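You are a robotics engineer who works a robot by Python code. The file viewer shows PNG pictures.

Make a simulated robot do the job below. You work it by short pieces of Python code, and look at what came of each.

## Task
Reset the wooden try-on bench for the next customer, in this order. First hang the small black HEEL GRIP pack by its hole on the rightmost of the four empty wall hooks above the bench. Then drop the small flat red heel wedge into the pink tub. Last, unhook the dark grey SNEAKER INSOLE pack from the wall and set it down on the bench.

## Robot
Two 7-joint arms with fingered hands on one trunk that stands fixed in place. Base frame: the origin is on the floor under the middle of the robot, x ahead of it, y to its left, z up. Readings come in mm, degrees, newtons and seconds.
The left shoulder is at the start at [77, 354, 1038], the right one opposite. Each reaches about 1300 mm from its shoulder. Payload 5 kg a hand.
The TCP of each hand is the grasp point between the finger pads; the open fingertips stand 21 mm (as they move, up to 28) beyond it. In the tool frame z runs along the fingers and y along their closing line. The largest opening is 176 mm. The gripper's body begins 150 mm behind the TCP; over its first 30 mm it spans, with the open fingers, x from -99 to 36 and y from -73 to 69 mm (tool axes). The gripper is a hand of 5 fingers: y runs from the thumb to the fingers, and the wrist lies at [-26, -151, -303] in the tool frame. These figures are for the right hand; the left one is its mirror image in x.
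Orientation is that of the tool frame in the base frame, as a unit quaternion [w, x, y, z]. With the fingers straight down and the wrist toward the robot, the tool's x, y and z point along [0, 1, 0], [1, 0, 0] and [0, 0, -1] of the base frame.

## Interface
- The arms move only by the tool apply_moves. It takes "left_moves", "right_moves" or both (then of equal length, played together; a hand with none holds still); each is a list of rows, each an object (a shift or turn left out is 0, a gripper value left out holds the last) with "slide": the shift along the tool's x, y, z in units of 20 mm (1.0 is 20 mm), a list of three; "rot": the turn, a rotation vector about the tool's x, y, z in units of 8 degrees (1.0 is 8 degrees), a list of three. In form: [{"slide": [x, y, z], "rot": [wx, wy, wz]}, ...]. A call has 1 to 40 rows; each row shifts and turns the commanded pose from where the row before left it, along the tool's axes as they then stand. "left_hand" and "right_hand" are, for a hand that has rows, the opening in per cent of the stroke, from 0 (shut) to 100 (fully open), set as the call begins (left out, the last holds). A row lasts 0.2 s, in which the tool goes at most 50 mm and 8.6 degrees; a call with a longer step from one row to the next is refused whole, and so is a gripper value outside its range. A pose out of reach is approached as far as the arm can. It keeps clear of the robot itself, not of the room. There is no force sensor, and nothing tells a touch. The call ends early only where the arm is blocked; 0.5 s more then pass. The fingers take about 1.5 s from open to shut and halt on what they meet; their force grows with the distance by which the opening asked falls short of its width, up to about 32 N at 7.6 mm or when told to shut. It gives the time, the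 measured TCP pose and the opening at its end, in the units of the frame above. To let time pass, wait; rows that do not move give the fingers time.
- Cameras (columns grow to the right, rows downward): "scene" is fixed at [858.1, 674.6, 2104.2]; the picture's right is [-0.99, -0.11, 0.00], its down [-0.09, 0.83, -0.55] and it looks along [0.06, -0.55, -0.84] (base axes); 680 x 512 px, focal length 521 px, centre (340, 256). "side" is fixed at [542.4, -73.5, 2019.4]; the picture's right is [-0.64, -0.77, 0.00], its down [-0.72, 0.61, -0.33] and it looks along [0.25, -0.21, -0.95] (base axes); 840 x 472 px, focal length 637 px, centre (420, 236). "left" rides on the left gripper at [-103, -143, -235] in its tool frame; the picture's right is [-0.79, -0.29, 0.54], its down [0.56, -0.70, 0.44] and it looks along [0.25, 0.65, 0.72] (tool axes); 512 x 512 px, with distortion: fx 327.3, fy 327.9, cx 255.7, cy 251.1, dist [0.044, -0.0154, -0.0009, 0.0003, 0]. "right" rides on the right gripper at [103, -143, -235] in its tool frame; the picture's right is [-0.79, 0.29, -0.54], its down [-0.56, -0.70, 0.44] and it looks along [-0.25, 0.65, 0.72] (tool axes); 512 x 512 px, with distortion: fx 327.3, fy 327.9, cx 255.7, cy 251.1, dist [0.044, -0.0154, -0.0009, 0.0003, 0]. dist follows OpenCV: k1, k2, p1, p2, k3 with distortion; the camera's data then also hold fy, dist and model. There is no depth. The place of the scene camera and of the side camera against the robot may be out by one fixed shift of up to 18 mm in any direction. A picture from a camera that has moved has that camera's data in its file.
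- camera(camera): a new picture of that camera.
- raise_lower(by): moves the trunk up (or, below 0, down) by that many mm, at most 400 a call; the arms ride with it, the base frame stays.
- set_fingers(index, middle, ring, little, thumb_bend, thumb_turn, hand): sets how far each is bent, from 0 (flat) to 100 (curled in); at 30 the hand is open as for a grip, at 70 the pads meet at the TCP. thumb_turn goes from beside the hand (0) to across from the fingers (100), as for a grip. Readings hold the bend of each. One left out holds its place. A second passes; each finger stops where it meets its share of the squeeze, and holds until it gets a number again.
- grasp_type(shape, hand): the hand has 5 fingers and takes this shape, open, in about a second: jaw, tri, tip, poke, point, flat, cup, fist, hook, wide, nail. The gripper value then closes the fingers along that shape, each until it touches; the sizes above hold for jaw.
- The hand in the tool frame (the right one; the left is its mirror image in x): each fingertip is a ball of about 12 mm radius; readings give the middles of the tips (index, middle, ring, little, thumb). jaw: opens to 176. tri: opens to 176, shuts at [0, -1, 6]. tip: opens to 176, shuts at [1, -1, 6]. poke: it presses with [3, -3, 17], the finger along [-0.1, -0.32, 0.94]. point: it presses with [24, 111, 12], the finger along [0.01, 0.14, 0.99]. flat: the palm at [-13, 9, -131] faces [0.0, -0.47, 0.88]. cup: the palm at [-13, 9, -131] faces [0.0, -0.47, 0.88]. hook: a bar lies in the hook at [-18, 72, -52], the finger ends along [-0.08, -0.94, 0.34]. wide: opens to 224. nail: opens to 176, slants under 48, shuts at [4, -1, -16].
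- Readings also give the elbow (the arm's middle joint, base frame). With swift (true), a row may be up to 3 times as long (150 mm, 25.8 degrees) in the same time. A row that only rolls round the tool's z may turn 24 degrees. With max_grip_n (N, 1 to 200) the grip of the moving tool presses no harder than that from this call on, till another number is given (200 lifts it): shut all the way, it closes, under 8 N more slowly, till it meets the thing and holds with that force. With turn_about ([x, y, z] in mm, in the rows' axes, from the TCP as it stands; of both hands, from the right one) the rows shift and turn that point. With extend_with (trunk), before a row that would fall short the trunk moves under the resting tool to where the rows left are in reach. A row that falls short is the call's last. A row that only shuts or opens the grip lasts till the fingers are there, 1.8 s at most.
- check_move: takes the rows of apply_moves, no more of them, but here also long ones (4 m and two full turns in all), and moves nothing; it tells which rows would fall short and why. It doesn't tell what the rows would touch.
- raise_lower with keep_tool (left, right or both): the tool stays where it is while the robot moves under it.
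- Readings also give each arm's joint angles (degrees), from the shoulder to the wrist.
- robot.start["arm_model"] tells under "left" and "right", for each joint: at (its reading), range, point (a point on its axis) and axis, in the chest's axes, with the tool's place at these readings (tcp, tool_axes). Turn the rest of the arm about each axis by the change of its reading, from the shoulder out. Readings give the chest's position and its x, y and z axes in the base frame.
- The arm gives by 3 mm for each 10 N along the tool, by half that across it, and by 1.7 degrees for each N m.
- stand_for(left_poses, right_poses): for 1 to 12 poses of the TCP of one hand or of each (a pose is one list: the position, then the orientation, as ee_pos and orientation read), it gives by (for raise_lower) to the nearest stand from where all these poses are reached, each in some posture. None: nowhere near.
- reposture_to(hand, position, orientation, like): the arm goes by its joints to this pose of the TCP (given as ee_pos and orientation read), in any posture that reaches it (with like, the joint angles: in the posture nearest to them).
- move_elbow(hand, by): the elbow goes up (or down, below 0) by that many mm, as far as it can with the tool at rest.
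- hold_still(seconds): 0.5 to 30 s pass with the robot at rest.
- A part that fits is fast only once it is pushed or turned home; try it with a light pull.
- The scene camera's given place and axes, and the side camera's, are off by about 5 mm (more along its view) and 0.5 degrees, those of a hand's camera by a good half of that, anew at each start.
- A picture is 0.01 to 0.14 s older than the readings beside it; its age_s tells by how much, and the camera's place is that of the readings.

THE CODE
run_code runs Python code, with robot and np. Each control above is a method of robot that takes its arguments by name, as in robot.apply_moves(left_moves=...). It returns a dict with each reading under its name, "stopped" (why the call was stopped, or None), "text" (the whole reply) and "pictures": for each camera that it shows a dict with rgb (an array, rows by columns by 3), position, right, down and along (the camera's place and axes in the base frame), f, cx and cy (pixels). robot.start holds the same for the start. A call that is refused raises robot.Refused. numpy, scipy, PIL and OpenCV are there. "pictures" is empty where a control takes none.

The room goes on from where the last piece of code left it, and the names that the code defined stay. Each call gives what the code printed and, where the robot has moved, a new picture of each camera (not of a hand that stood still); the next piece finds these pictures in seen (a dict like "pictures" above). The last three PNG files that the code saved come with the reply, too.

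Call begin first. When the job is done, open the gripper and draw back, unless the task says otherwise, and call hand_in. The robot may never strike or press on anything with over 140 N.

Request:
begin()

```text
The code runs in /workdir/runs/start0.
clock: 0.0
left_ee_pos: [738.4, -99.5, 1061.1]
left_orientation: [-0.001, 0.706, 0.708, 0.0]
left_opening: 175.6
left_shape: jaw
left_bend: [30.0, 30.0, 30.0, 30.0, 30.0, 97.0]
left_fingertips: [[-10.6, 100.6, 5.8], [19.3, 100.2, 6.7], [48.8, 101.5, 0.8], [74.8, 97.7, -31.6], [0.2, -101.6, 3.4]]
left_joint angles: [111.9, 0.0, -59.3, 89.8, 57.2, -116.5, 73.9]
left_elbow: [567.0, 323.1, 1133.7]
right_ee_pos: [624.2, -711.4, 1059.4]
right_orientation: [-0.001, 0.707, 0.707, 0.001]
right_opening: 175.3
right_shape: jaw
right_bend: [30.0, 30.0, 30.0, 30.0, 30.0, 97.0]
right_fingertips: [[10.9, 99.6, 6.3], [-19.1, 100.5, 7.1], [-47.7, 100.6, 0.4], [-75.2, 97.2, -32.4], [0.0, -101.2, 3.8]]
right_joint angles: [27.2, 147.0, -23.7, 106.8, -27.3, 40.1, 165.0]
right_elbow: [9.8, -640.8, 1445.2]
trunk travel left (down, up): [-200.0, 601.0]
chest position: [72.3, -0.4, 1041.2]
chest axes: [[0.971, 0.0002, -0.2392], [-0.0002, 1.0, 0.0001], [0.2392, 0.0, 0.971]]
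at 0 s; pictures: scene, right, left, side
```

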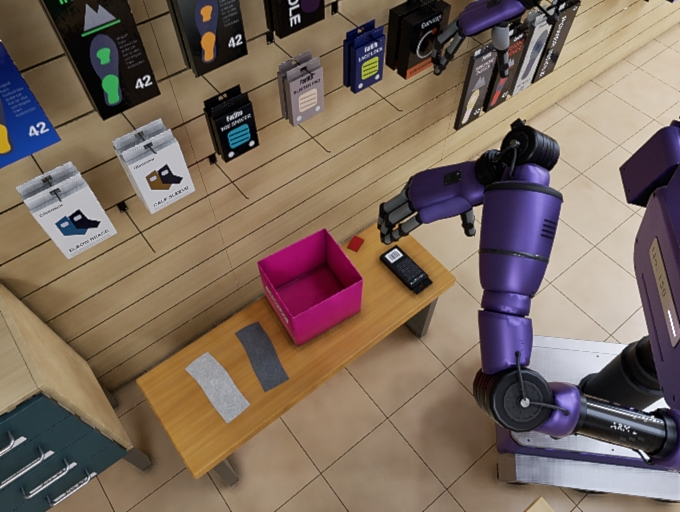

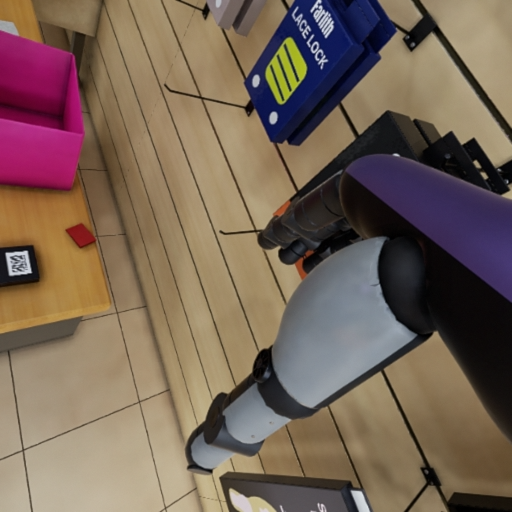

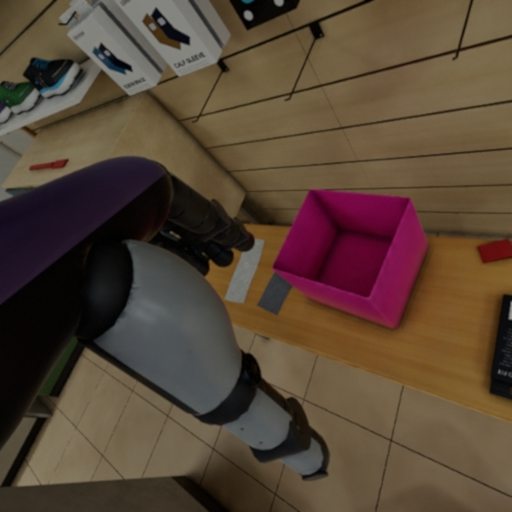

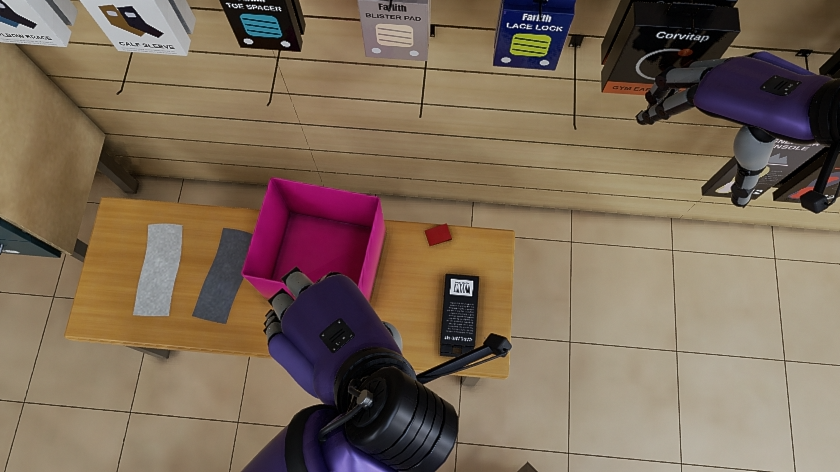

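```python
import numpy as np, cv2, json
from PIL import Image
print(robot.start.keys())
for k,v in robot.start.items():
    if k not in ('pictures','text'): print(k, v)
for k,p in robot.start['pictures'].items():
    print(k, {a:(b if a!='rgb' else b.shape) for a,b in p.items()})
P0=robot.start['pictures']
def save(name, rgb, box=None, s=2):
    im=Image.fromarray(rgb)
    if box: im=im.crop(box)
    im=im.resize((int(im.width*s),int(im.height*s)),Image.LANCZOS)
    im.save(name)
save('a.png',P0['scene']['rgb'],None,2)
save('b.png',P0['side']['rgb'],None,2)
save('c.png',P0['side']['rgb'],(400,200,540,380),6)
```

```text
dict_keys(['stopped', 'text', 'clock', 'left_ee_pos', 'left_orientation', 'left_opening', 'left_shape', 'left_bend', 'left_fingertips', 'left_joint angles', 'left_elbow', 'right_ee_pos', 'right_orientation', 'right_opening', 'right_shape', 'right_bend', 'right_fingertips', 'right_joint angles', 'right_elbow', 'trunk travel left (down, up)', 'chest position', 'chest axes', 'pictures', 'arm_model'])
stopped None
clock 0.0
left_ee_pos [738.4, -99.5, 1061.1]
left_orientation [-0.001, 0.706, 0.708, 0.0]
left_opening 175.6
left_shape jaw
left_bend [30.0, 30.0, 30.0, 30.0, 30.0, 97.0]
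left_fingertips [[-10.6, 100.6, 5.8], [19.3, 100.2, 6.7], [48.8, 101.5, 0.8], [74.8, 97.7, -31.6], [0.2, -101.6, 3.4]]
left_joint angles [111.9, 0.0, -59.3, 89.8, 57.2, -116.5, 73.9]
left_elbow [567.0, 323.1, 1133.7]
right_ee_pos [624.2, -711.4, 1059.4]
right_orientation [-0.001, 0.707, 0.707, 0.001]
right_opening 175.3
right_shape jaw
right_bend [30.0, 30.0, 30.0, 30.0, 30.0, 97.0]
right_fingertips [[10.9, 99.6, 6.3], [-19.1, 100.5, 7.1], [-47.7, 100.6, 0.4], [-75.2, 97.2, -32.4], [0.0, -101.2, 3.8]]
right_joint angles [27.2, 147.0, -23.7, 106.8, -27.3, 40.1, 165.0]
right_elbow [9.8, -640.8, 1445.2]
trunk travel left (down, up) [-200.0, 601.0]
chest position [72.3, -0.4, 1041.2]
chest axes [[0.971, 0.0002, -0.2392], [-0.0002, 1.0, 0.0001], [0.2392, 0.0, 0.971]]
arm_model {'left': {'at': [111.91, -0.03, -59.34, 89.81, 57.19, -116.47, 73.88], 'range': [[-66.0, 170.0], [-23.0, 147.0], [-147.0, 147.0], [2.0, 144.0], [-164.0, 164.0], [-115.0, 115.0], [-172.0, 172.0]], 'point': [[5.2, 268.5, -2.2], [5.2, 354.2, -2.2], [143.3, 354.1, 55.7], [458.4, 322.3, 208.0], [463.6, 195.6, 291.7], [402.7, -74.0, 439.4], [445.8, -73.9, 405.3]], 'axis': [[0.0, -1.0, 0.0001], [-0.3864, 0.0001, 0.9223], [-0.9223, 0.0005, -0.3864], [0.3321, -0.51, -0.7935], [0.1945, 0.8602, -0.4715], [-0.5958, -0.2782, -0.7534], [-0.7842, -0.0008, 0.6205]], 'slides': [False, False, False, False, False, False, False], 'tcp': [625.1, -100.0, 184.7], 'tool_axes': [[-0.001, 1.0, 0.0], [0.9675, 0.0009, 0.2529], [0.2529, 0.0003, -0.9675]]}, 'right': {'at': [27.21, 146.99, -23.73, 106.78, -27.3, 40.11, 165.05], 'range': [[-66.0, 170.0], [-23.0, 147.0], [-147.0, 147.0], [2.0, 144.0], [-164.0, 164.0], [-115.0, 115.0], [-172.0, 172.0]], 'point': [[5.2, -268.3, -2.1], [5.2, -354.1, -2.1], [-53.8, -435.6, 108.7], [-158.1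, -638.4, 376.1], [-16.9, -685.6, 406.5], [292.1, -737.6, 410.6], [335.2, -737.5, 376.4]], 'axis': [[0.0, -1.0, 0.0001], [-0.8827, 0.0, -0.47], [-0.3941, -0.5448, 0.7402], [0.1208, 0.7677, 0.6293], [0.9861, -0.1658, 0.0129], [0.1598, 0.9661, 0.2029], [0.7839, 0.0008, -0.6209]], 'slides': [False, False, False, False, False, False, False], 'tcp': [514.3, -711.0, 155.8], 'tool_axes': [[-0.0004, 1.0, 0.0007], [0.9676, 0.0002, 0.2524], [0.2524, 0.0008, -0.9676]]}}
scene {'position': array([ 858.1,  674.6, 2104.2]), 'right': array([-0.994 , -0.1091,  0.    ]), 'down': array([-0.0912,  0.8308, -0.549 ]), 'along': array([ 0.0599, -0.5457, -0.8358]), 'f': 521.0, 'cx': 340.0, 'cy': 256.0, 'age_s': 0.08, 'rgb': (512, 680, 3)}
right {'position': array([ 482.1, -607.7, 1295.4]), 'right': array([ 0.288 , -0.791 ,  0.5397]), 'down': array([-0.7024, -0.5576, -0.4424]), 'along': array([ 0.6508, -0.2516, -0.7162]), 'f': 327.3, 'cx': 255.7, 'cy': 251.1, 'fy': 327.9, 'dist': array([ 0.044 , -0.0154, -0.0009,  0.0003,  0.    ]), 'model': 'radial', 'age_s': 0.093, 'rgb': (512, 512, 3)}
left {'position': array([ 595.4, -201.9, 1296.4]), 'right': array([-0.2871, -0.7907, -0.5408]), 'down': array([-0.7034,  0.5572, -0.4413]), 'along': array([ 0.6502,  0.2537, -0.7161]), 'f': 327.3, 'cx': 255.7, 'cy': 251.1, 'fy': 327.9, 'dist': array([ 0.044 , -0.0154, -0.0009,  0.0003,  0.    ]), 'model': 'radial', 'age_s': 0.093, 'rgb': (512, 512, 3)}
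side {'position': array([ 542.4,  -73.5, 2019.4]), 'right': array([-0.6422, -0.7666,  0.    ]), 'down': array([-0.7249,  0.6073, -0.3251]), 'along': array([ 0.2492, -0.2088, -0.9457]), 'f': 636.7, 'cx': 420.0, 'cy': 236.0, 'age_s': 0.075, 'rgb': (472, 840, 3)}
at 0 s; pictures: a.png, b.png, c.png
```

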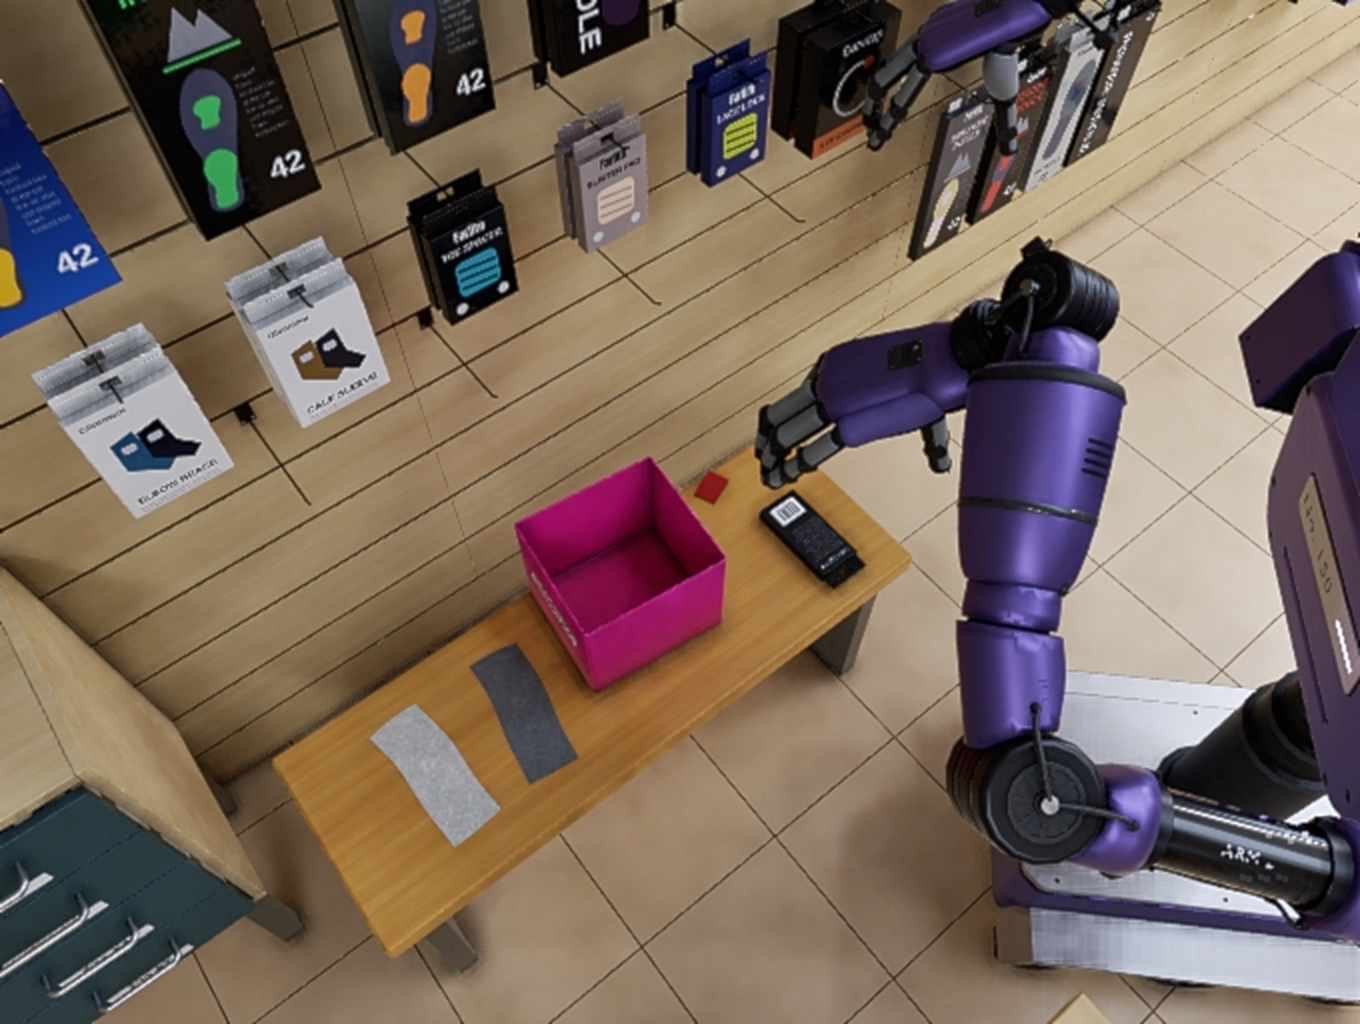

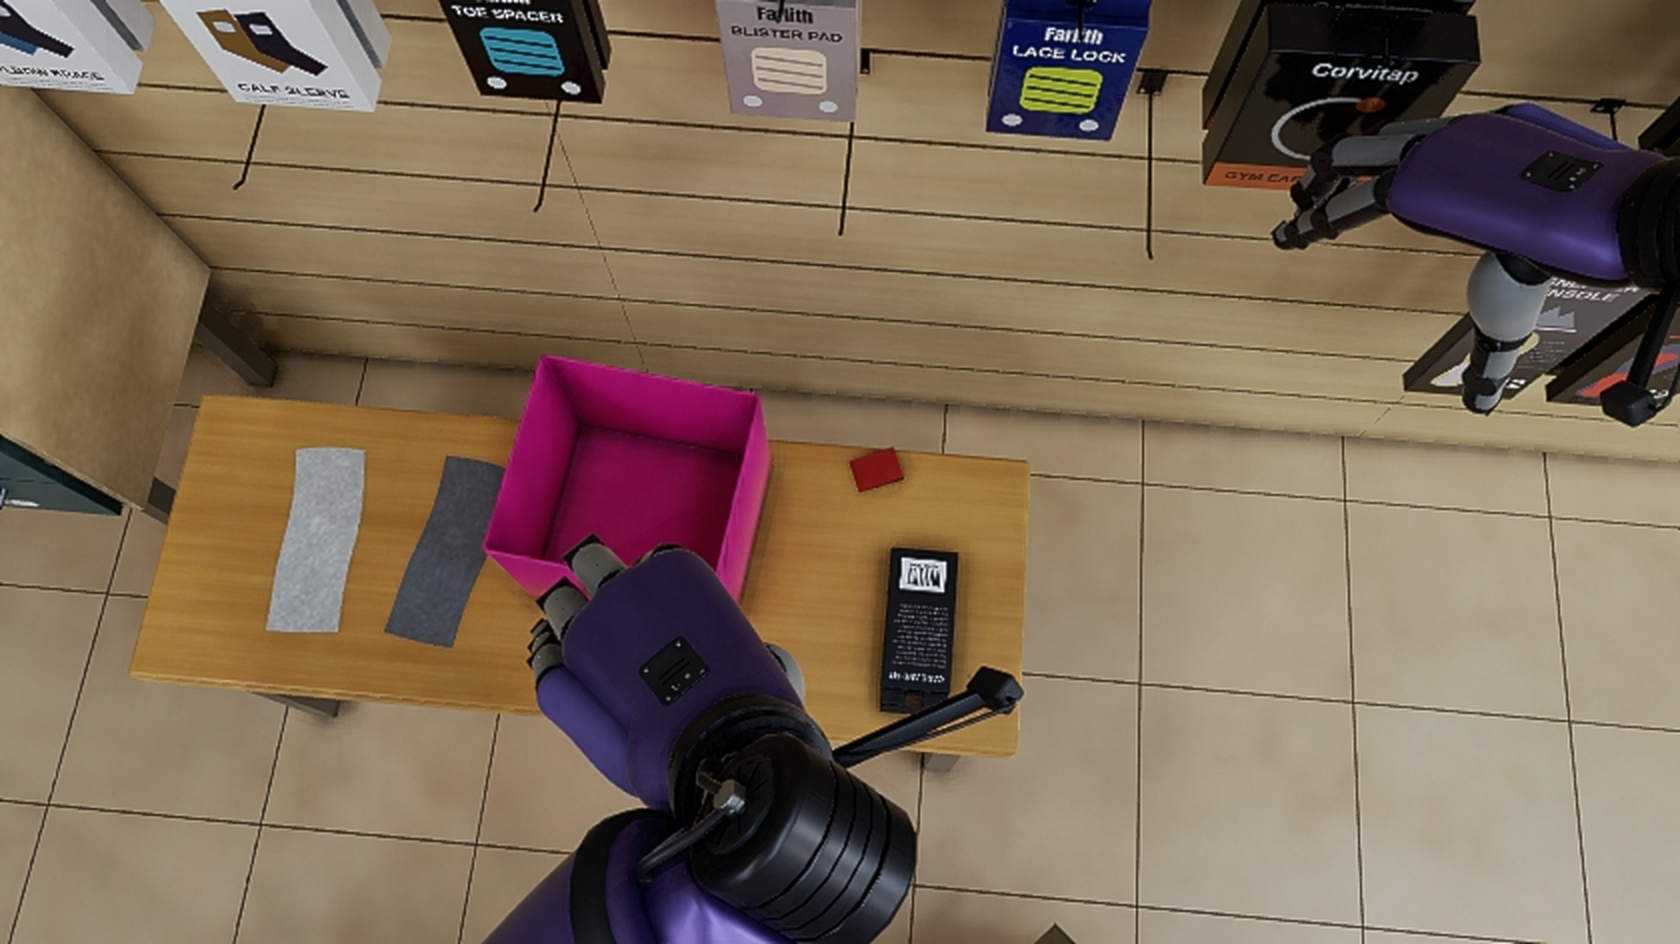

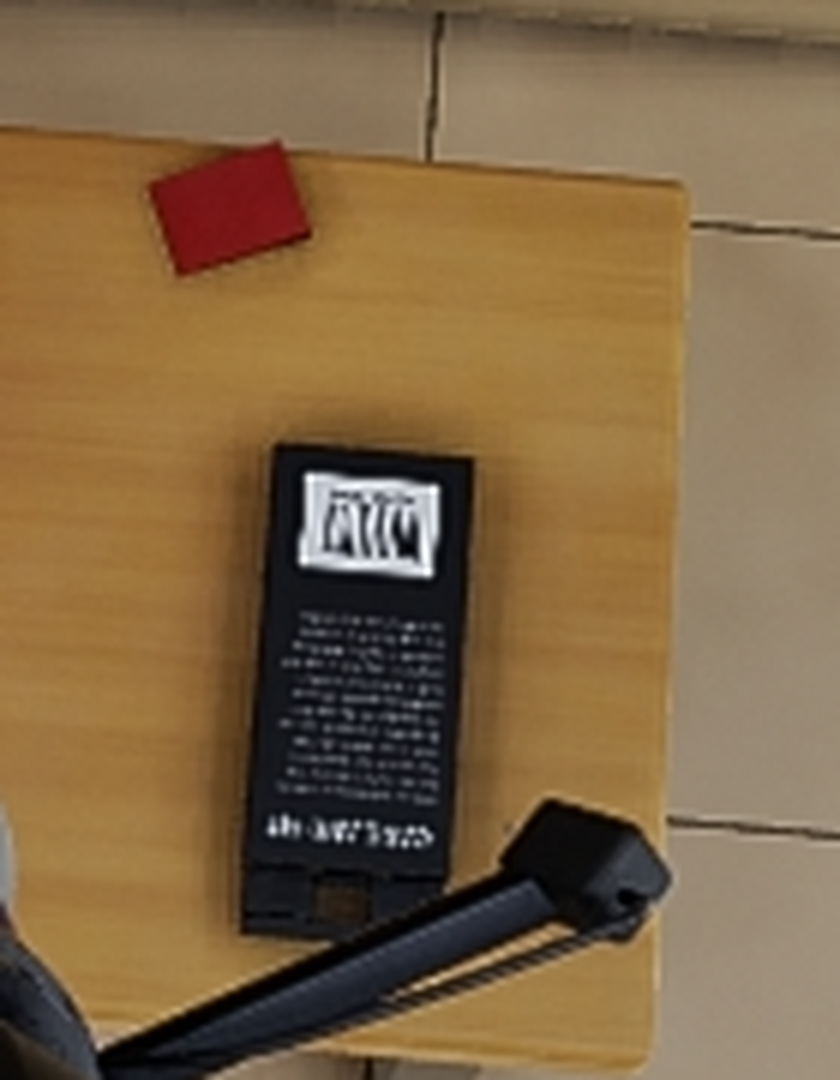

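```python
from scipy.spatial.transform import Rotation as Rot
def ray(p,u,v):
    if 'dist' in p and p['dist'] is not None:
        K=np.array([[p['f'],0,p['cx']],[0,p.get('fy',p['f']),p['cy']],[0,0,1]])
        xy=cv2.undistortPoints(np.array([[[u,v]]],float),K,np.array(p['dist'],float))[0,0]
    else:
        xy=np.array([(u-p['cx'])/p['f'],(v-p['cy'])/p['f']])
    d=xy[0]*np.array(p['right'])+xy[1]*np.array(p['down'])+np.array(p['along'])
    return np.array(p['position'],float), d/np.linalg.norm(d)
def proj(p,X):
    X=np.atleast_2d(np.array(X,float))-p['position']
    c=np.stack([X@p['right'],X@p['down'],X@p['along']],1)
    x=c[:,0]/c[:,2]; y=c[:,1]/c[:,2]
    if 'dist' in p and p['dist'] is not None:
        k1,k2,p1,p2,k3=p['dist']; r2=x*x+y*y; g=1+k1*r2+k2*r2*r2+k3*r2**3
        x,y=x*g+2*p1*x*y+p2*(r2+2*x*x), y*g+p1*(r2+2*y*y)+2*p2*x*y
    return np.stack([p['f']*x+p['cx'],p.get('fy',p['f'])*y+p['cy']],1)
def tri(obs):
    A=np.zeros((3,3));b=np.zeros(3);rs=[]
    for p,u,v in obs:
        o,d=ray(p,u,v);M=np.eye(3)-np.outer(d,d);A+=M;b+=M@o;rs.append((o,M))
    X=np.linalg.solve(A,b)
    return X.round(1),[round(float(np.linalg.norm(M@(X-o))),1) for o,M in rs]
def onz(p,u,v,z):
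    o,d=ray(p,u,v); return (o+d*(z-o[2])/d[2]).round(1)
sc,sd,L,R=P0['scene'],P0['side'],P0['left'],P0['right']
print('bench near right',tri([(sc,455,279),(sd,509,376)]))
print('bench far left',tri([(sc,137,381),(sd,102,198)]))
print('bench near left',tri([(sc,195,474),(sd,66,337)]))
print('bench far right',tri([(R,110,307),(sd,514.5,230.5)]))
print('wedge',tri([(sc,355.5,243.5),(sd,438.3,234.8),(R,80.5,235),(L,497,251)]))
print('barcode',tri([(sc,394,256),(sd,461.6,287.5),(R,18,264)]))
print('hook4 tip',tri([(sc,402,110),(sd,576,129),(R,220,232)]))
print('hook3 tip',tri([(sc,330,151),(sd,420.5,117),(R,165,85),(L,455,56)]))
print('hook2 tip',tri([(sc,248,198),(sd,267.5,105),(L,286,98)]))
print('hook1 tip',tri([(sc,155,251),(sd,117.5,94),(L,193,121)]))
print('hook2 base',tri([(sc,212.5,158),(L,317,30)]))
print('hook1 base',tri([(sc,123,206),(L,223,66)]))
print('tub corners',tri([(sc,325,229),(sd,379,197),(L,410,197)]),tri([(sc,258,262),(sd,271,178),(L,310,190)]),tri([(sc,294,316),(sd,243,274),(L,274,268)]),tri([(sc,362,279),(L,369,297)]))
save('a.png',P0['right']['rgb'],None,2)
save('b.png',P0['left']['rgb'],None,2)
save('c.png',P0['scene']['rgb'],(380,0,620,160),6)
```

```text
bench near right (array([ 542.2, -356.4,  441.1]), [0.3, 0.3])
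bench far left (array([1580.1,  158.3,  456.1]), [2.5, 2.5])
bench near left (array([1315.8,  417. ,  457. ]), [3.7, 3.7])
bench far right (array([ 801.7, -605.8,  485.8]), [1.4, 1.4])
wedge (array([ 921.8, -445.1,  481.9]), [1.8, 6.0, 2.3, 8.9])
barcode (array([ 776.8, -400. ,  496.5]), [3.1, 2.6, 3.5])
hook4 tip (array([ 800.4, -674.7,  939.5]), [2.3, 2.8, 4.9])
hook3 tip (array([1015.5, -467.6,  928.3]), [7.7, 3.8, 3.6, 10.0])
hook2 tip (array([1228. , -258.3,  927.5]), [6.0, 1.7, 7.5])
hook1 tip (array([1440.4,  -48.6,  924.2]), [7.9, 0.2, 7.9])
hook2 base (array([1368.6, -398.2,  924.4]), [11.1, 11.1])
hook1 base (array([1580.1, -189.3,  920.9]), [10.5, 10.5])
tub corners (array([1021.1, -347.9,  693.8]), [0.4, 7.0, 7.4]) (array([1216.5, -192.4,  690.2]), [4.5, 4.2, 8.3]) (array([1071.5,  -16.3,  689.1]), [3.0, 1.5, 4.4]) (array([ 879.7, -165.8,  695.2]), [1.5, 1.5])
at 0 s; pictures: a.png, b.png, c.png
```

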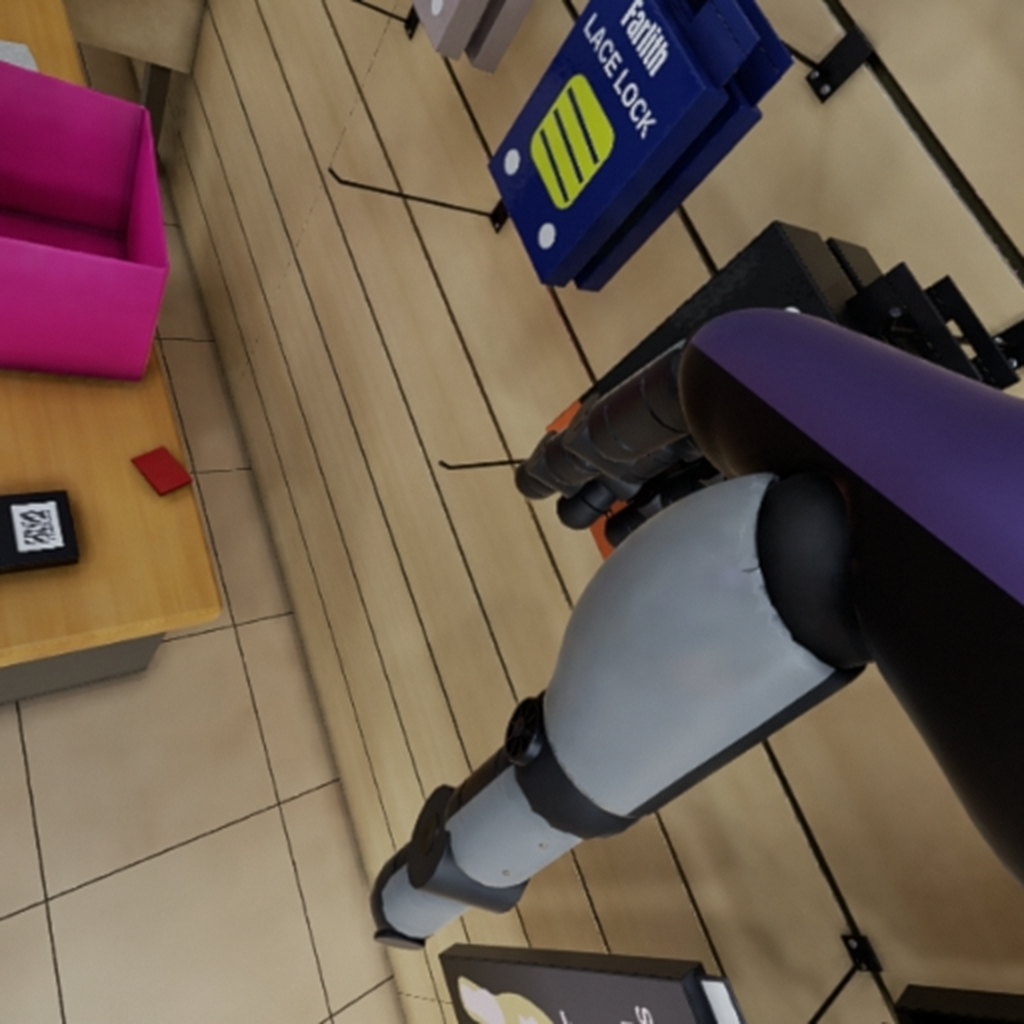

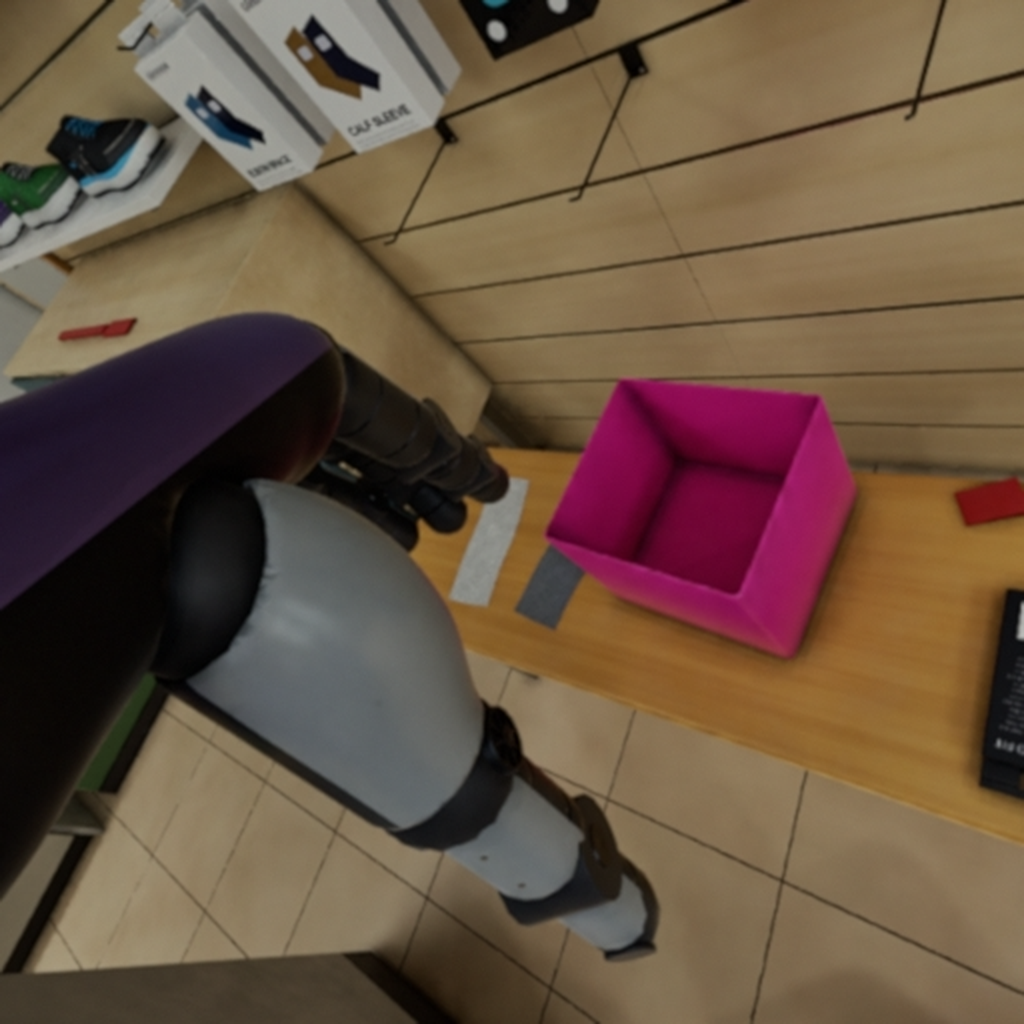

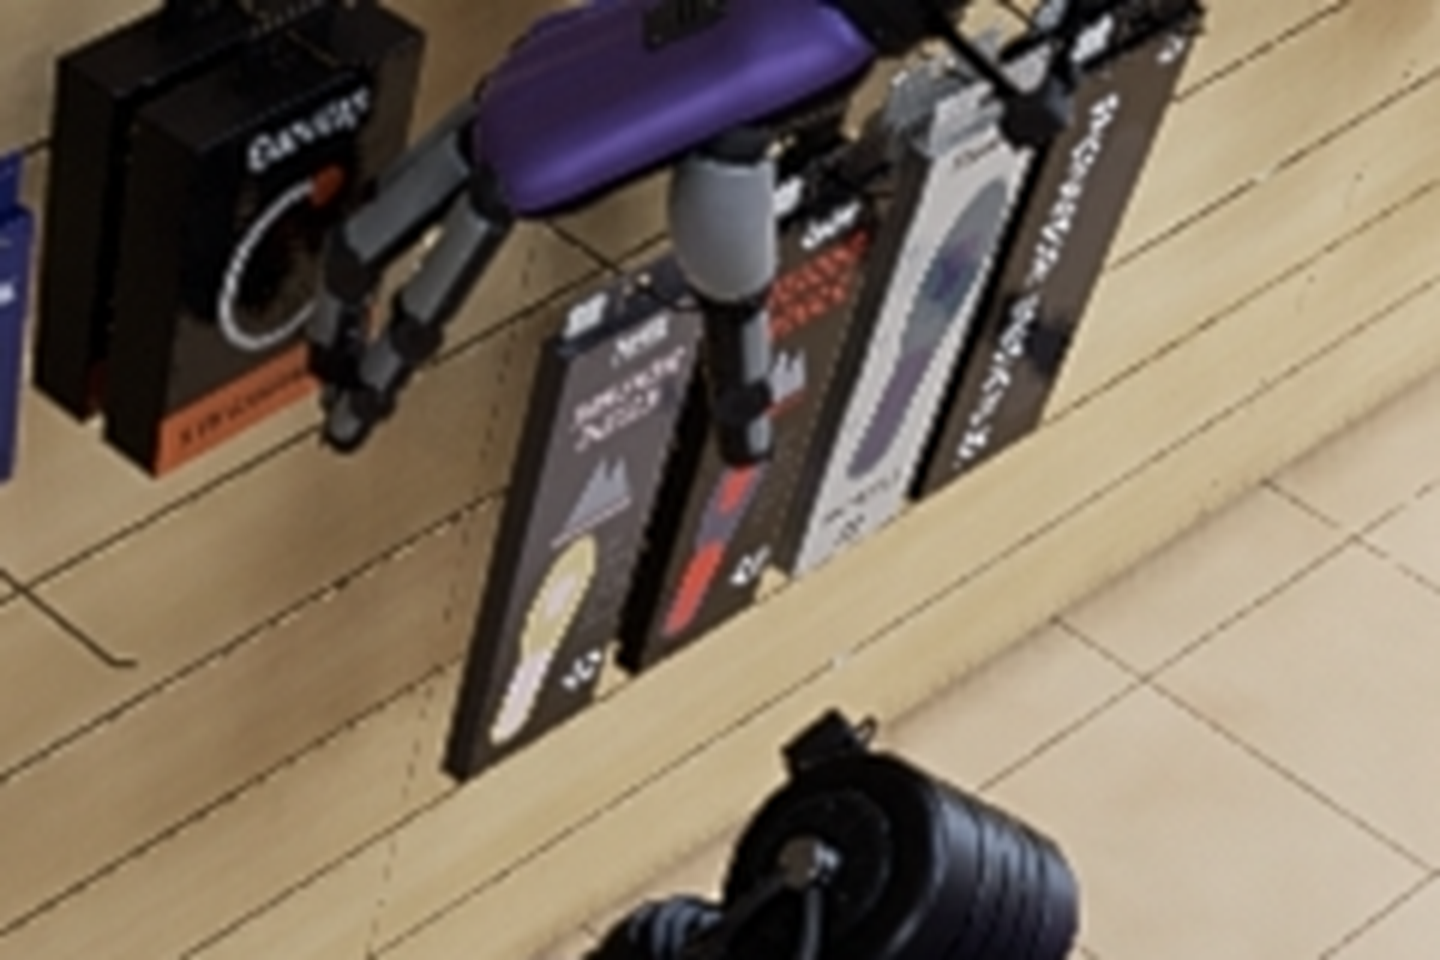

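```python
s2=np.sqrt(.5)
U=np.array([-s2,-s2,0]);N=np.array([s2,-s2,0]);Z=np.array([0,0,1.])
WM=np.stack([U,N,Z],1)
def W(u,n,z): return WM@np.array([u,n,z],float)
def toW(p): return (np.array(p,float)@WM).round(1)
def q2R(q): return Rot.from_quat([q[1],q[2],q[3],q[0]]).as_matrix()
def R2q(Rm):
    q=Rot.from_matrix(Rm).as_quat(); return [float(q[3]),float(q[0]),float(q[1]),float(q[2])]
def axes(y,z):
    z=np.array(z,float);z/=np.linalg.norm(z);y=np.array(y,float);y=y-z*(y@z);y/=np.linalg.norm(y)
    return np.stack([np.cross(y,z),y,z],1)
def rotv(ax,deg): 
    ax=np.array(ax,float);return Rot.from_rotvec(ax/np.linalg.norm(ax)*np.radians(deg)).as_matrix()
ST=dict(robot.start)
def upd(r):
    for k,v in r.items():
        if k!='pictures': ST[k]=v
    if r.get('stopped'): print('STOPPED:',r['stopped'])
    return r
def pose(h): return np.array(ST[h+'_ee_pos'],float), q2R(ST[h+'_orientation'])
def mkrows(p0,R0,wps,mm=30,deg=6):
    rows=[];p=p0.copy();Rc=R0.copy()
    for p1,R1 in wps:
        p1=np.array(p1,float)
        rv=Rot.from_matrix(Rc.T@R1).as_rotvec()
        n=max(1,int(np.ceil(max(np.linalg.norm(p1-p)/mm,np.degrees(np.linalg.norm(rv))/deg))))
        dp=(p1-p)/n;dR=Rot.from_rotvec(rv/n).as_matrix()
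        for i in range(n):
            rows.append({'slide':[float(a) for a in Rc.T@dp/20],'rot':[float(a) for a in np.degrees(rv/n)/8]})
            Rc=Rc@dR
        p=p1
    return rows
def show(h):
    p,Rm=pose(h)
    print(h,'t',ST['clock'],'W',toW(p),'x',(Rm[:,0]@WM).round(3),'y',(Rm[:,1]@WM).round(3),'z',(Rm[:,2]@WM).round(3),'open',ST[h+'_opening'],'q',ST[h+'_joint angles'],'elbowW',toW(ST[h+'_elbow']))
def chk(h,wps,mm=30,deg=6):
    p,Rm=pose(h);rows=mkrows(p,Rm,wps,mm,deg)
    r=robot.check_move(**{h+'_moves':rows});print(len(rows),'rows:',r['text'][:600]);return r
def go(h,wps,mm=30,deg=6,quiet=False,**kw):
    p,Rm=pose(h);rows=mkrows(p,Rm,wps,mm,deg)
    for i in range(0,len(rows),40):
        r=upd(robot.apply_moves(**{h+'_moves':rows[i:i+40]},**kw))
        if r.get('stopped'): break
    p,Rm=pose(h)
    if not quiet:
        show(h);print('  err mm',(np.array(wps[-1][0])-p).round(1),'deg',np.degrees(Rot.from_matrix(Rm.T@wps[-1][1]).magnitude()).round(2))
    return r
AM=robot.start['arm_model']
def chest(): return np.array(ST['chest position'],float),np.array(ST['chest axes'],float).T
def fk(h,q,full=False):
    m=AM[h];Rm=np.eye(3);t=np.zeros(3);pts=[]
    for i in range(7):
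        a=np.array(m['axis'][i]);c=np.array(m['point'][i])
        pts.append(Rm@c+t)
        Ri=rotv(a,q[i]-m['at'][i]); t=Rm@(c-Ri@c)+t; Rm=Rm@Ri
    cp,cR=chest()
    p=cp+cR@(Rm@np.array(m['tcp'])+t);Rt=cR@Rm@np.array(m['tool_axes']).T
    if full: return p,Rt,np.array([cp+cR@x for x in pts])
    return p,Rt
for h in('left','right'):
    p,Rt,pts=fk(h,ST[h+'_joint angles'],True);print(h,p.round(1),Rt.round(3).tolist());print(np.array([toW(x) for x in pts]));show(h)
Rg=axes(-U,-Z)
chk('right',[(W(62,800,1059),pose('right')[1]),(W(-120,760,850),Rg),(W(-266,790,680),Rg)])
```

```text
left [ 723.6  -99.8 1071.2] [[-0.002, 1.0, 0.014], [1.0, 0.002, -0.0], [-0.0, 0.014, -1.0]]
[[-243.9 -135.3 1037.8]
 [-304.4 -195.9 1037.9]
 [-409.1  -91.3 1061. ]
 [-628.9  173.1 1133.5]
 [-557.2  280.5 1213.6]
 [-349.9  454.4 1371.8]
 [-373.8  478.1 1328.3]]
left t 0.0 W [-451.8  592.5 1061.1] x [-0.705 -0.709  0.001] y [-0.709  0.705 -0.001] z [ 0.    -0.002 -1.   ] open 175.6 q [111.9, 0.0, -59.3, 89.8, 57.2, -116.5, 73.9] elbowW [-629.4  172.5 1133.7]
right [ 609.2 -711.  1069.4] [[-0.002, 1.0, 0.014], [1.0, 0.002, 0.0], [0.0, 0.014, -1.0]]
[[ 135.6  244.4 1037.9]
 [ 196.3  305.1 1037.9]
 [ 275.6  340.9 1159.6]
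 [ 445.3  458.  1444.2]
 [ 376.5  593.4 1439.9]
 [ 200.3  842.9 1370. ]
 [ 176.4  866.6 1326.5]]
right t 0.0 W [  61.7  944.4 1059.4] x [-0.707 -0.707  0.003] y [-0.707  0.707  0.   ] z [-0.002 -0.002 -1.   ] open 175.3 q [27.2, 147.0, -23.7, 106.8, -27.3, 40.1, 165.0] elbowW [ 446.2  460.  1445.2]
23 rows: right hand would fall short: row 3, 4, 5 (row 3: joint 2, 7 at its end (1 is at the shoulder); short by 11.0 mm and 1.0 degrees; another posture of the arm reaches the last pose; with extend_with the robot looks for a place from which the rows are in reach)
right fingertips at the last pose, as now bent (base frame): [[808.0, -292.0, 675.0], [830.0, -314.0, 674.0], [851.0, -333.0, 681.0], [868.0, -355.0, 713.0], [674.0, -442.0, 677.0]]
at 0 s; pictures: scene, side
```

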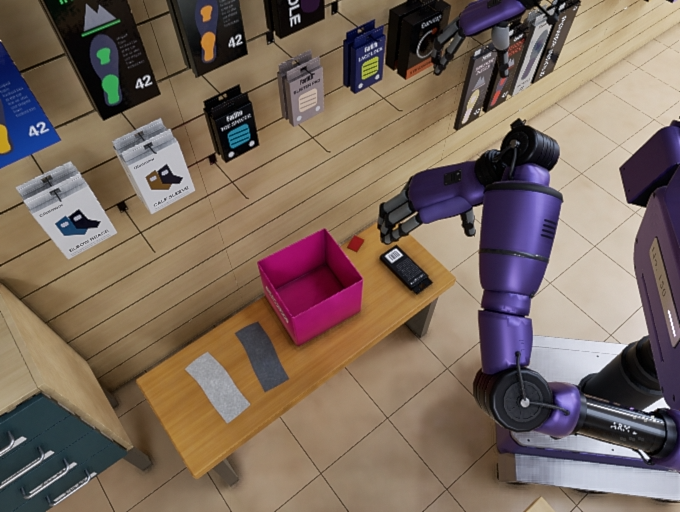

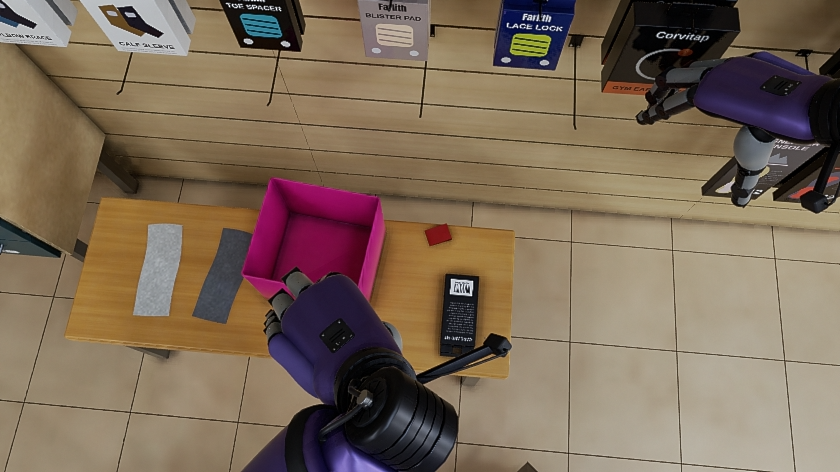

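```python
from scipy.optimize import least_squares
def ik(h,p,Rt,q0,wq=0.02):
    rg=np.array(AM[h]['range']);lo,hi=rg[:,0]+3,rg[:,1]-3
    q0=np.clip(q0,lo+.01,hi-.01)
    def f(q):
        a,b=fk(h,q);return np.r_[(a-p),np.degrees(Rot.from_matrix(b.T@Rt).as_rotvec())*5,wq*(q-q0)]
    s=least_squares(f,q0,bounds=(lo,hi),max_nfev=60)
    return s.x,np.linalg.norm(s.fun[:6])
rng=np.random.default_rng(0)
def sols(h,p,Rt,n=14,pr=True):
    rg=np.array(AM[h]['range']);out=[]
    for i in range(n):
        q,e=ik(h,p,Rt,rng.uniform(rg[:,0],rg[:,1])*0.8)
        if e<2:
            m=min((q-rg[:,0]).min(),(rg[:,1]-q).min());out.append((m,q))
    out.sort(key=lambda a:-a[0])
    if pr:
        for m,q in out[:6]:
            pts=fk(h,q,True)[2];print('  m',round(m),q.round(0),'elbow',toW(pts[3]).round(0),'wrist',toW(pts[5]).round(0))
        if not out: print('  none')
    return out
import time;t=time.time()
print('pack grasp');sols('right',W(-266,790,490),Rg)
print('hang');sols('right',W(-88,1050,830),axes(U,N))
print('insole');sols('right',W(280,1100,780),axes(U,N))
print(time.time()-t)
```

```text
pack grasp
  m 40 [ 52.  57. -52. 104.  68. -52.  -8.] elbow [339. 734. 822.] wrist [-115.  816.  793.]
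  m 40 [ 33.  40. -20. 104.  58. -72. -19.] elbow [300. 645. 685.] wrist [-115.  816.  793.]
  m 30 [ 29.  25.  -5. 104.  48. -85. -29.] elbow [231. 568. 614.] wrist [-115.  816.  793.]
  m 23 [  29.   23.   -3.  104. -133.   87.  149.] elbow [218. 557. 606.] wrist [-115.  816.  793.]
  m 18 [ 30.   8.  10. 104.  35. -97. -43.] elbow [123. 484. 576.] wrist [-115.  816.  793.]
  m 15 [  31.   34.  -14.  104. -126.   77.  157.] elbow [276. 614. 653.] wrist [-115.  816.  793.]
hang
  m 21 [ 34.  -2.   2. 102. -87. -81. 147.] elbow [ 37. 447. 585.] wrist [-239.  747.  804.]
  m 21 [ 34.  -2.   3. 102.  93.  80. -33.] elbow [ 33. 444. 586.] wrist [-239.  747.  804.]
  m 18 [ 34.  -5.   5. 102.  90.  77. -33.] elbow [ 16. 428. 588.] wrist [-239.  747.  804.]
  m 8 [ 38.  23. -22. 102. 114. 107. -27.] elbow [163. 597. 633.] wrist [-239.  747.  804.]
  m 7 [ 36. -16.  15. 102. -99. -65. 148.] elbow [-52. 372. 609.] wrist [-239.  747.  804.]
  m 3 [ 38. -20.  20. 102.  77.  61. -31.] elbow [-78. 354. 622.] wrist [-239.  747.  804.]
insole
  m 28 [ 15.   7.  34. 116. -61. -57. 142.] elbow [222. 395. 546.] wrist [129. 797. 754.]
  m 25 [ 18.   2.  38. 116. 117.  51. -42.] elbow [171. 387. 545.] wrist [129. 797. 754.]
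  m 22 [ 21.  -1.  41. 116. 117.  47. -45.] elbow [134. 384. 547.] wrist [129. 797. 754.]
  m 9 [ -40.  124.   -6.  116. -152.  106.   70.] elbow [ 321.  770. 1174.] wrist [129. 797. 754.]
  m 9 [ 36. -14.  57. 116. -62. -28. 119.] elbow [-19. 390. 594.] wrist [129. 797. 754.]
  m 3 [  -6.   69.   -3.  116.  -25. -107. -169.] elbow [543. 617. 855.] wrist [129. 797. 754.]
10.914796829223633
at 0 s; pictures: none, as the robot has not moved
```

```python
p,R0=pose('right')
import io
def chk(h,wps,mm=30,deg=6):
    p,Rm=pose(h);rows=mkrows(p,Rm,wps,mm,deg)
    r=robot.check_move(**{h+'_moves':rows});print(len(rows),'rows:',r['text'].split('\n')[0][:500]);return r
for tgt,Rt in [(W(62,800,950),R0),(W(100,750,900),R0),(W(100,750,900),rotv(Z,20)@R0),(W(100,750,900),rotv(Z,-20)@R0),(W(100,700,850),Rg)]:
    chk('right',[(tgt,Rt)])
    q,e=ik('right',tgt,Rt,np.array(ST['right_joint angles']));print(q.round(0),round(e,1))
sols('right',W(0,760,850),Rg)
```

```text
7 rows: right hand would fall short: row 5, 7 (row 5: joint 2, 7 at its end (1 is at the shoulder); short by 28.0 mm and 1.0 degrees; another posture of the arm reaches the last pose; with extend_with the robot looks for a place from which the rows are in reach)
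[ 38. 144. -33. 128. -35.  29. 169.] 34.8
9 rows: right hand would fall short: row 5, 7, 9 (row 5: joint 2, 7 at its end (1 is at the shoulder); short by 11.0 mm and 1.0 degrees; another posture of the arm reaches the last pose; with extend_with the robot looks for a place from which the rows are in reach)
[ 45. 144. -43. 136. -42.  26. 169.] 38.5
9 rows: every row is in reach
[ 45. 142. -40. 134. -35.  31. 151.] 0.0
9 rows: right hand would fall short: row 2, 3, 4, 5, 6, 7, 8, 9 (row 2: joint 2, 7 at its end (1 is at the shoulder); short by 20.0 mm and 2.0 degrees; the last pose is in reach with the trunk moved by -50.0 mm; with extend_with the robot looks for a place from which the rows are in reach)
[ 42. 144. -48. 134. -32.  20. 169.] 106.2
11 rows: every row is in reach
[ 51. 132. -45. 135. -35.  41. 128.] 0.0
  m 17 [ 32. 123. -24. 127. -42.  39. 141.] elbow [ 536.  571. 1292.] wrist [ 151.  786. 1153.]
  m 17 [121.  98. -90. 127. 108. -69. -15.] elbow [ 570.  637. 1028.] wrist [ 151.  786. 1153.]
  m 17 [103.  98. -75. 127. 109. -67. -16.] elbow [ 574.  633. 1047.] wrist [ 151.  786. 1153.]
  m 13 [  27.   59.   25.  127.   93. -102.   -9.] elbow [441. 677. 810.] wrist [ 151.  786. 1153.]
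  m 10 [ 81. 100. -55. 127. -68.  63. 162.] elbow [ 578.  626. 1077.] wrist [ 151.  786. 1153.]
  m 9 [ 93.  99. -66. 127. -70.  65. 163.] elbow [ 576.  630. 1060.] wrist [ 151.  786. 1153.]
at 0 s; pictures: scene, side
```

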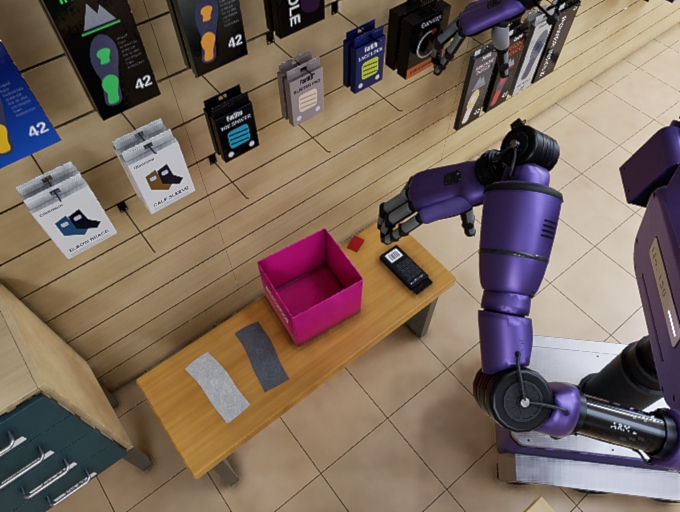

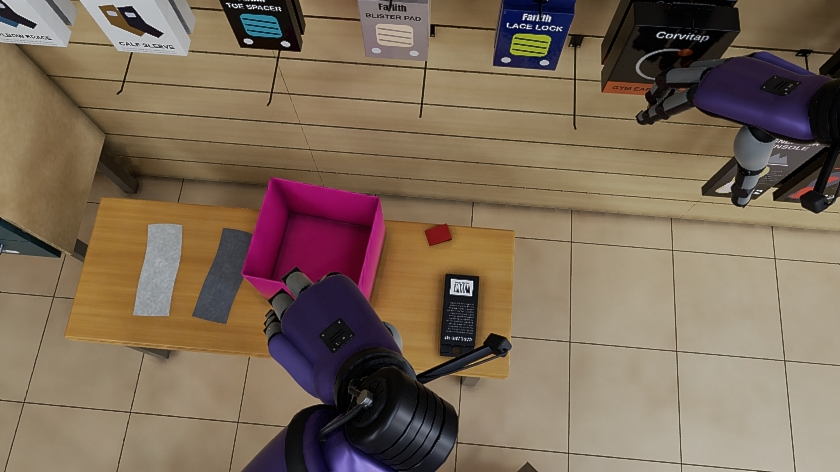

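```python
print('corvitap BL',toW(tri([(sc,406,79),(sd,603,92)])[0]))
print('insole BL',toW(tri([(sc,457,130),(sd,702,195),(R,220,477)])[0]))
r=chk('right',[(W(80,720,880),Rg)])
r=go('right',[(W(80,720,880),Rg)],mm=25,deg=5)
print(r.keys(), r['pictures'].keys())
```

```text
corvitap BL [ -61.4 1070.6 1033.6]
insole BL [ 270.4 1067.9  632.8]
10 rows: every row is in reach
right t 3.6 W [ 82.2 718.6 882.3] x [-0.005 -1.    -0.004] y [-1.     0.005 -0.   ] z [ 0.     0.004 -1.   ] open 175.4 q [52.9, 131.4, -40.9, 132.4, -34.8, 45.4, 131.5] elbowW [ 596.4  453.8 1294.1]
  err mm [ 2.5  0.6 -2.3] deg 0.38
dict_keys(['stopped', 'text', 'clock', 'left_ee_pos', 'left_orientation', 'left_opening', 'left_shape', 'left_bend', 'left_fingertips', 'left_joint angles', 'left_elbow', 'right_ee_pos', 'right_orientation', 'right_opening', 'right_shape', 'right_bend', 'right_fingertips', 'right_joint angles', 'right_elbow', "right joints allow a turn about the tool's z of", 'trunk travel left (down, up)', 'chest position', 'chest axes', 'pictures']) dict_keys([])
at 4 s; pictures: scene, right, side
```

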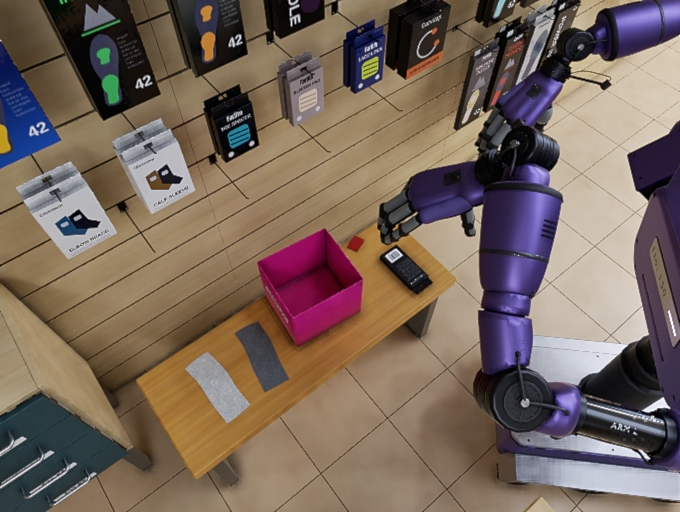

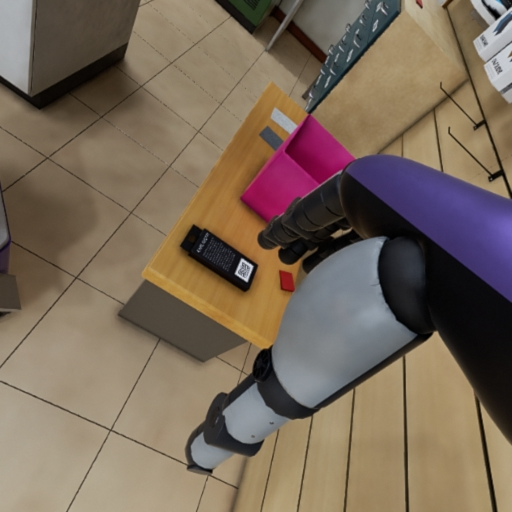

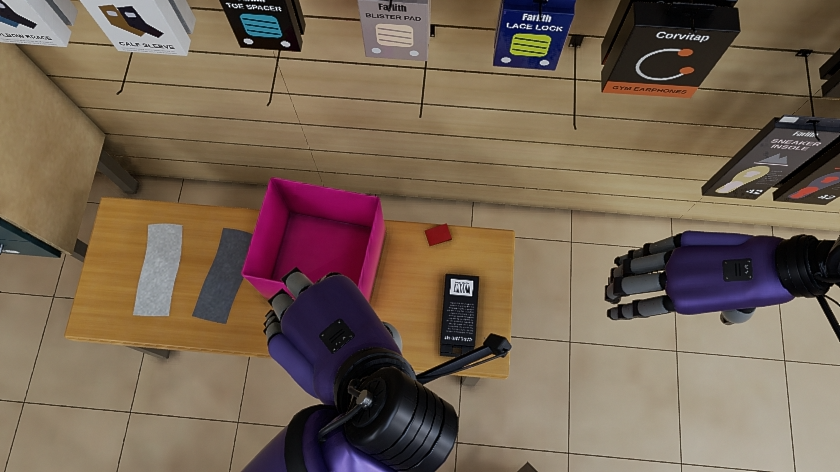

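```python
V1=dict(seen)
pr=V1['right']
print('counter corners',onz(pr,38,108,0),onz(pr,127,55,0),onz(pr,0,85,0))
print('base corner', onz(pr,20,307,100))
for q in ([50,131,-41,120,-35,0,131],[30,100,-30,110,-35,0,131],[30,90,-50,110,-35,0,131],[40,100,-60,110,-35,0,131],[20,80,-40,115,-35,0,131],[40,110,-70,110,-35,0,131],[20,100,-60,105,-35,0,131]):
    p,Rt,pts=fk('right',q,True);print(q,toW(p),'y',(Rt[:,1]@WM).round(2),'z',(Rt[:,2]@WM).round(2),'elb',toW(pts[3]),'wr',toW(pts[5]))
save('a.png',pr['rgb'],(160,200,320,320),6)
save('b.png',V1['side']['rgb'],(680,30,840,220),6)
```

```text
counter corners [520.6 538.6   0. ] [965.3 982.6   0. ] [418.4 621.1   0. ]
base corner [ 352.3 -261.4  100. ]
[50, 131, -41, 120, -35, 0, 131] [  69.5 1027.7 1086.6] y [-0.75  0.3   0.59] z [-0.3   0.64 -0.71] elb [ 590.2  466.3 1301.7] wr [ 289.9  808.6 1222.3]
[30, 100, -30, 110, -35, 0, 131] [-108.6 1041.1  849.8] y [-0.68  0.4   0.61] z [-0.54  0.29 -0.79] elb [ 539.2  661.9 1113. ] wr [170.  914.2 995.6]
[30, 90, -50, 110, -35, 0, 131] [-81.7 910.6 562.3] y [-0.75  0.57  0.34] z [-0.44 -0.03 -0.9 ] elb [ 527.8  679.5 1018.1] wr [176.5 856.6 775.5]
[40, 100, -60, 110, -35, 0, 131] [ 19.1 978.6 607.7] y [-0.74  0.59  0.32] z [-0.33  0.1  -0.94] elb [ 554.4  650.  1095.7] wr [246.7 880.9 839.3]
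[20, 80, -40, 115, -35, 0, 131] [-180.4  784.5  555.7] y [-0.74  0.55  0.38] z [-0.56 -0.21 -0.8 ] elb [512.1 678.6 932.4] wr [111.3 786.1 728.6]
[40, 110, -70, 110, -35, 0, 131] [196.5 978.4 572.2] y [-0.71  0.68  0.15] z [-0.11  0.1  -0.99] elb [ 573.2  608.2 1167. ] wr [356.7 863.5 848.1]
[20, 100, -60, 105, -35, 0, 131] [189.4 904.8 423.1] y [-0.74  0.67 -0.01] z [-0.06 -0.08 -0.99] elb [ 540.   664.3 1095.3] wr [335.8 848.5 723.7]
at 4 s; pictures: a.png, b.png
```

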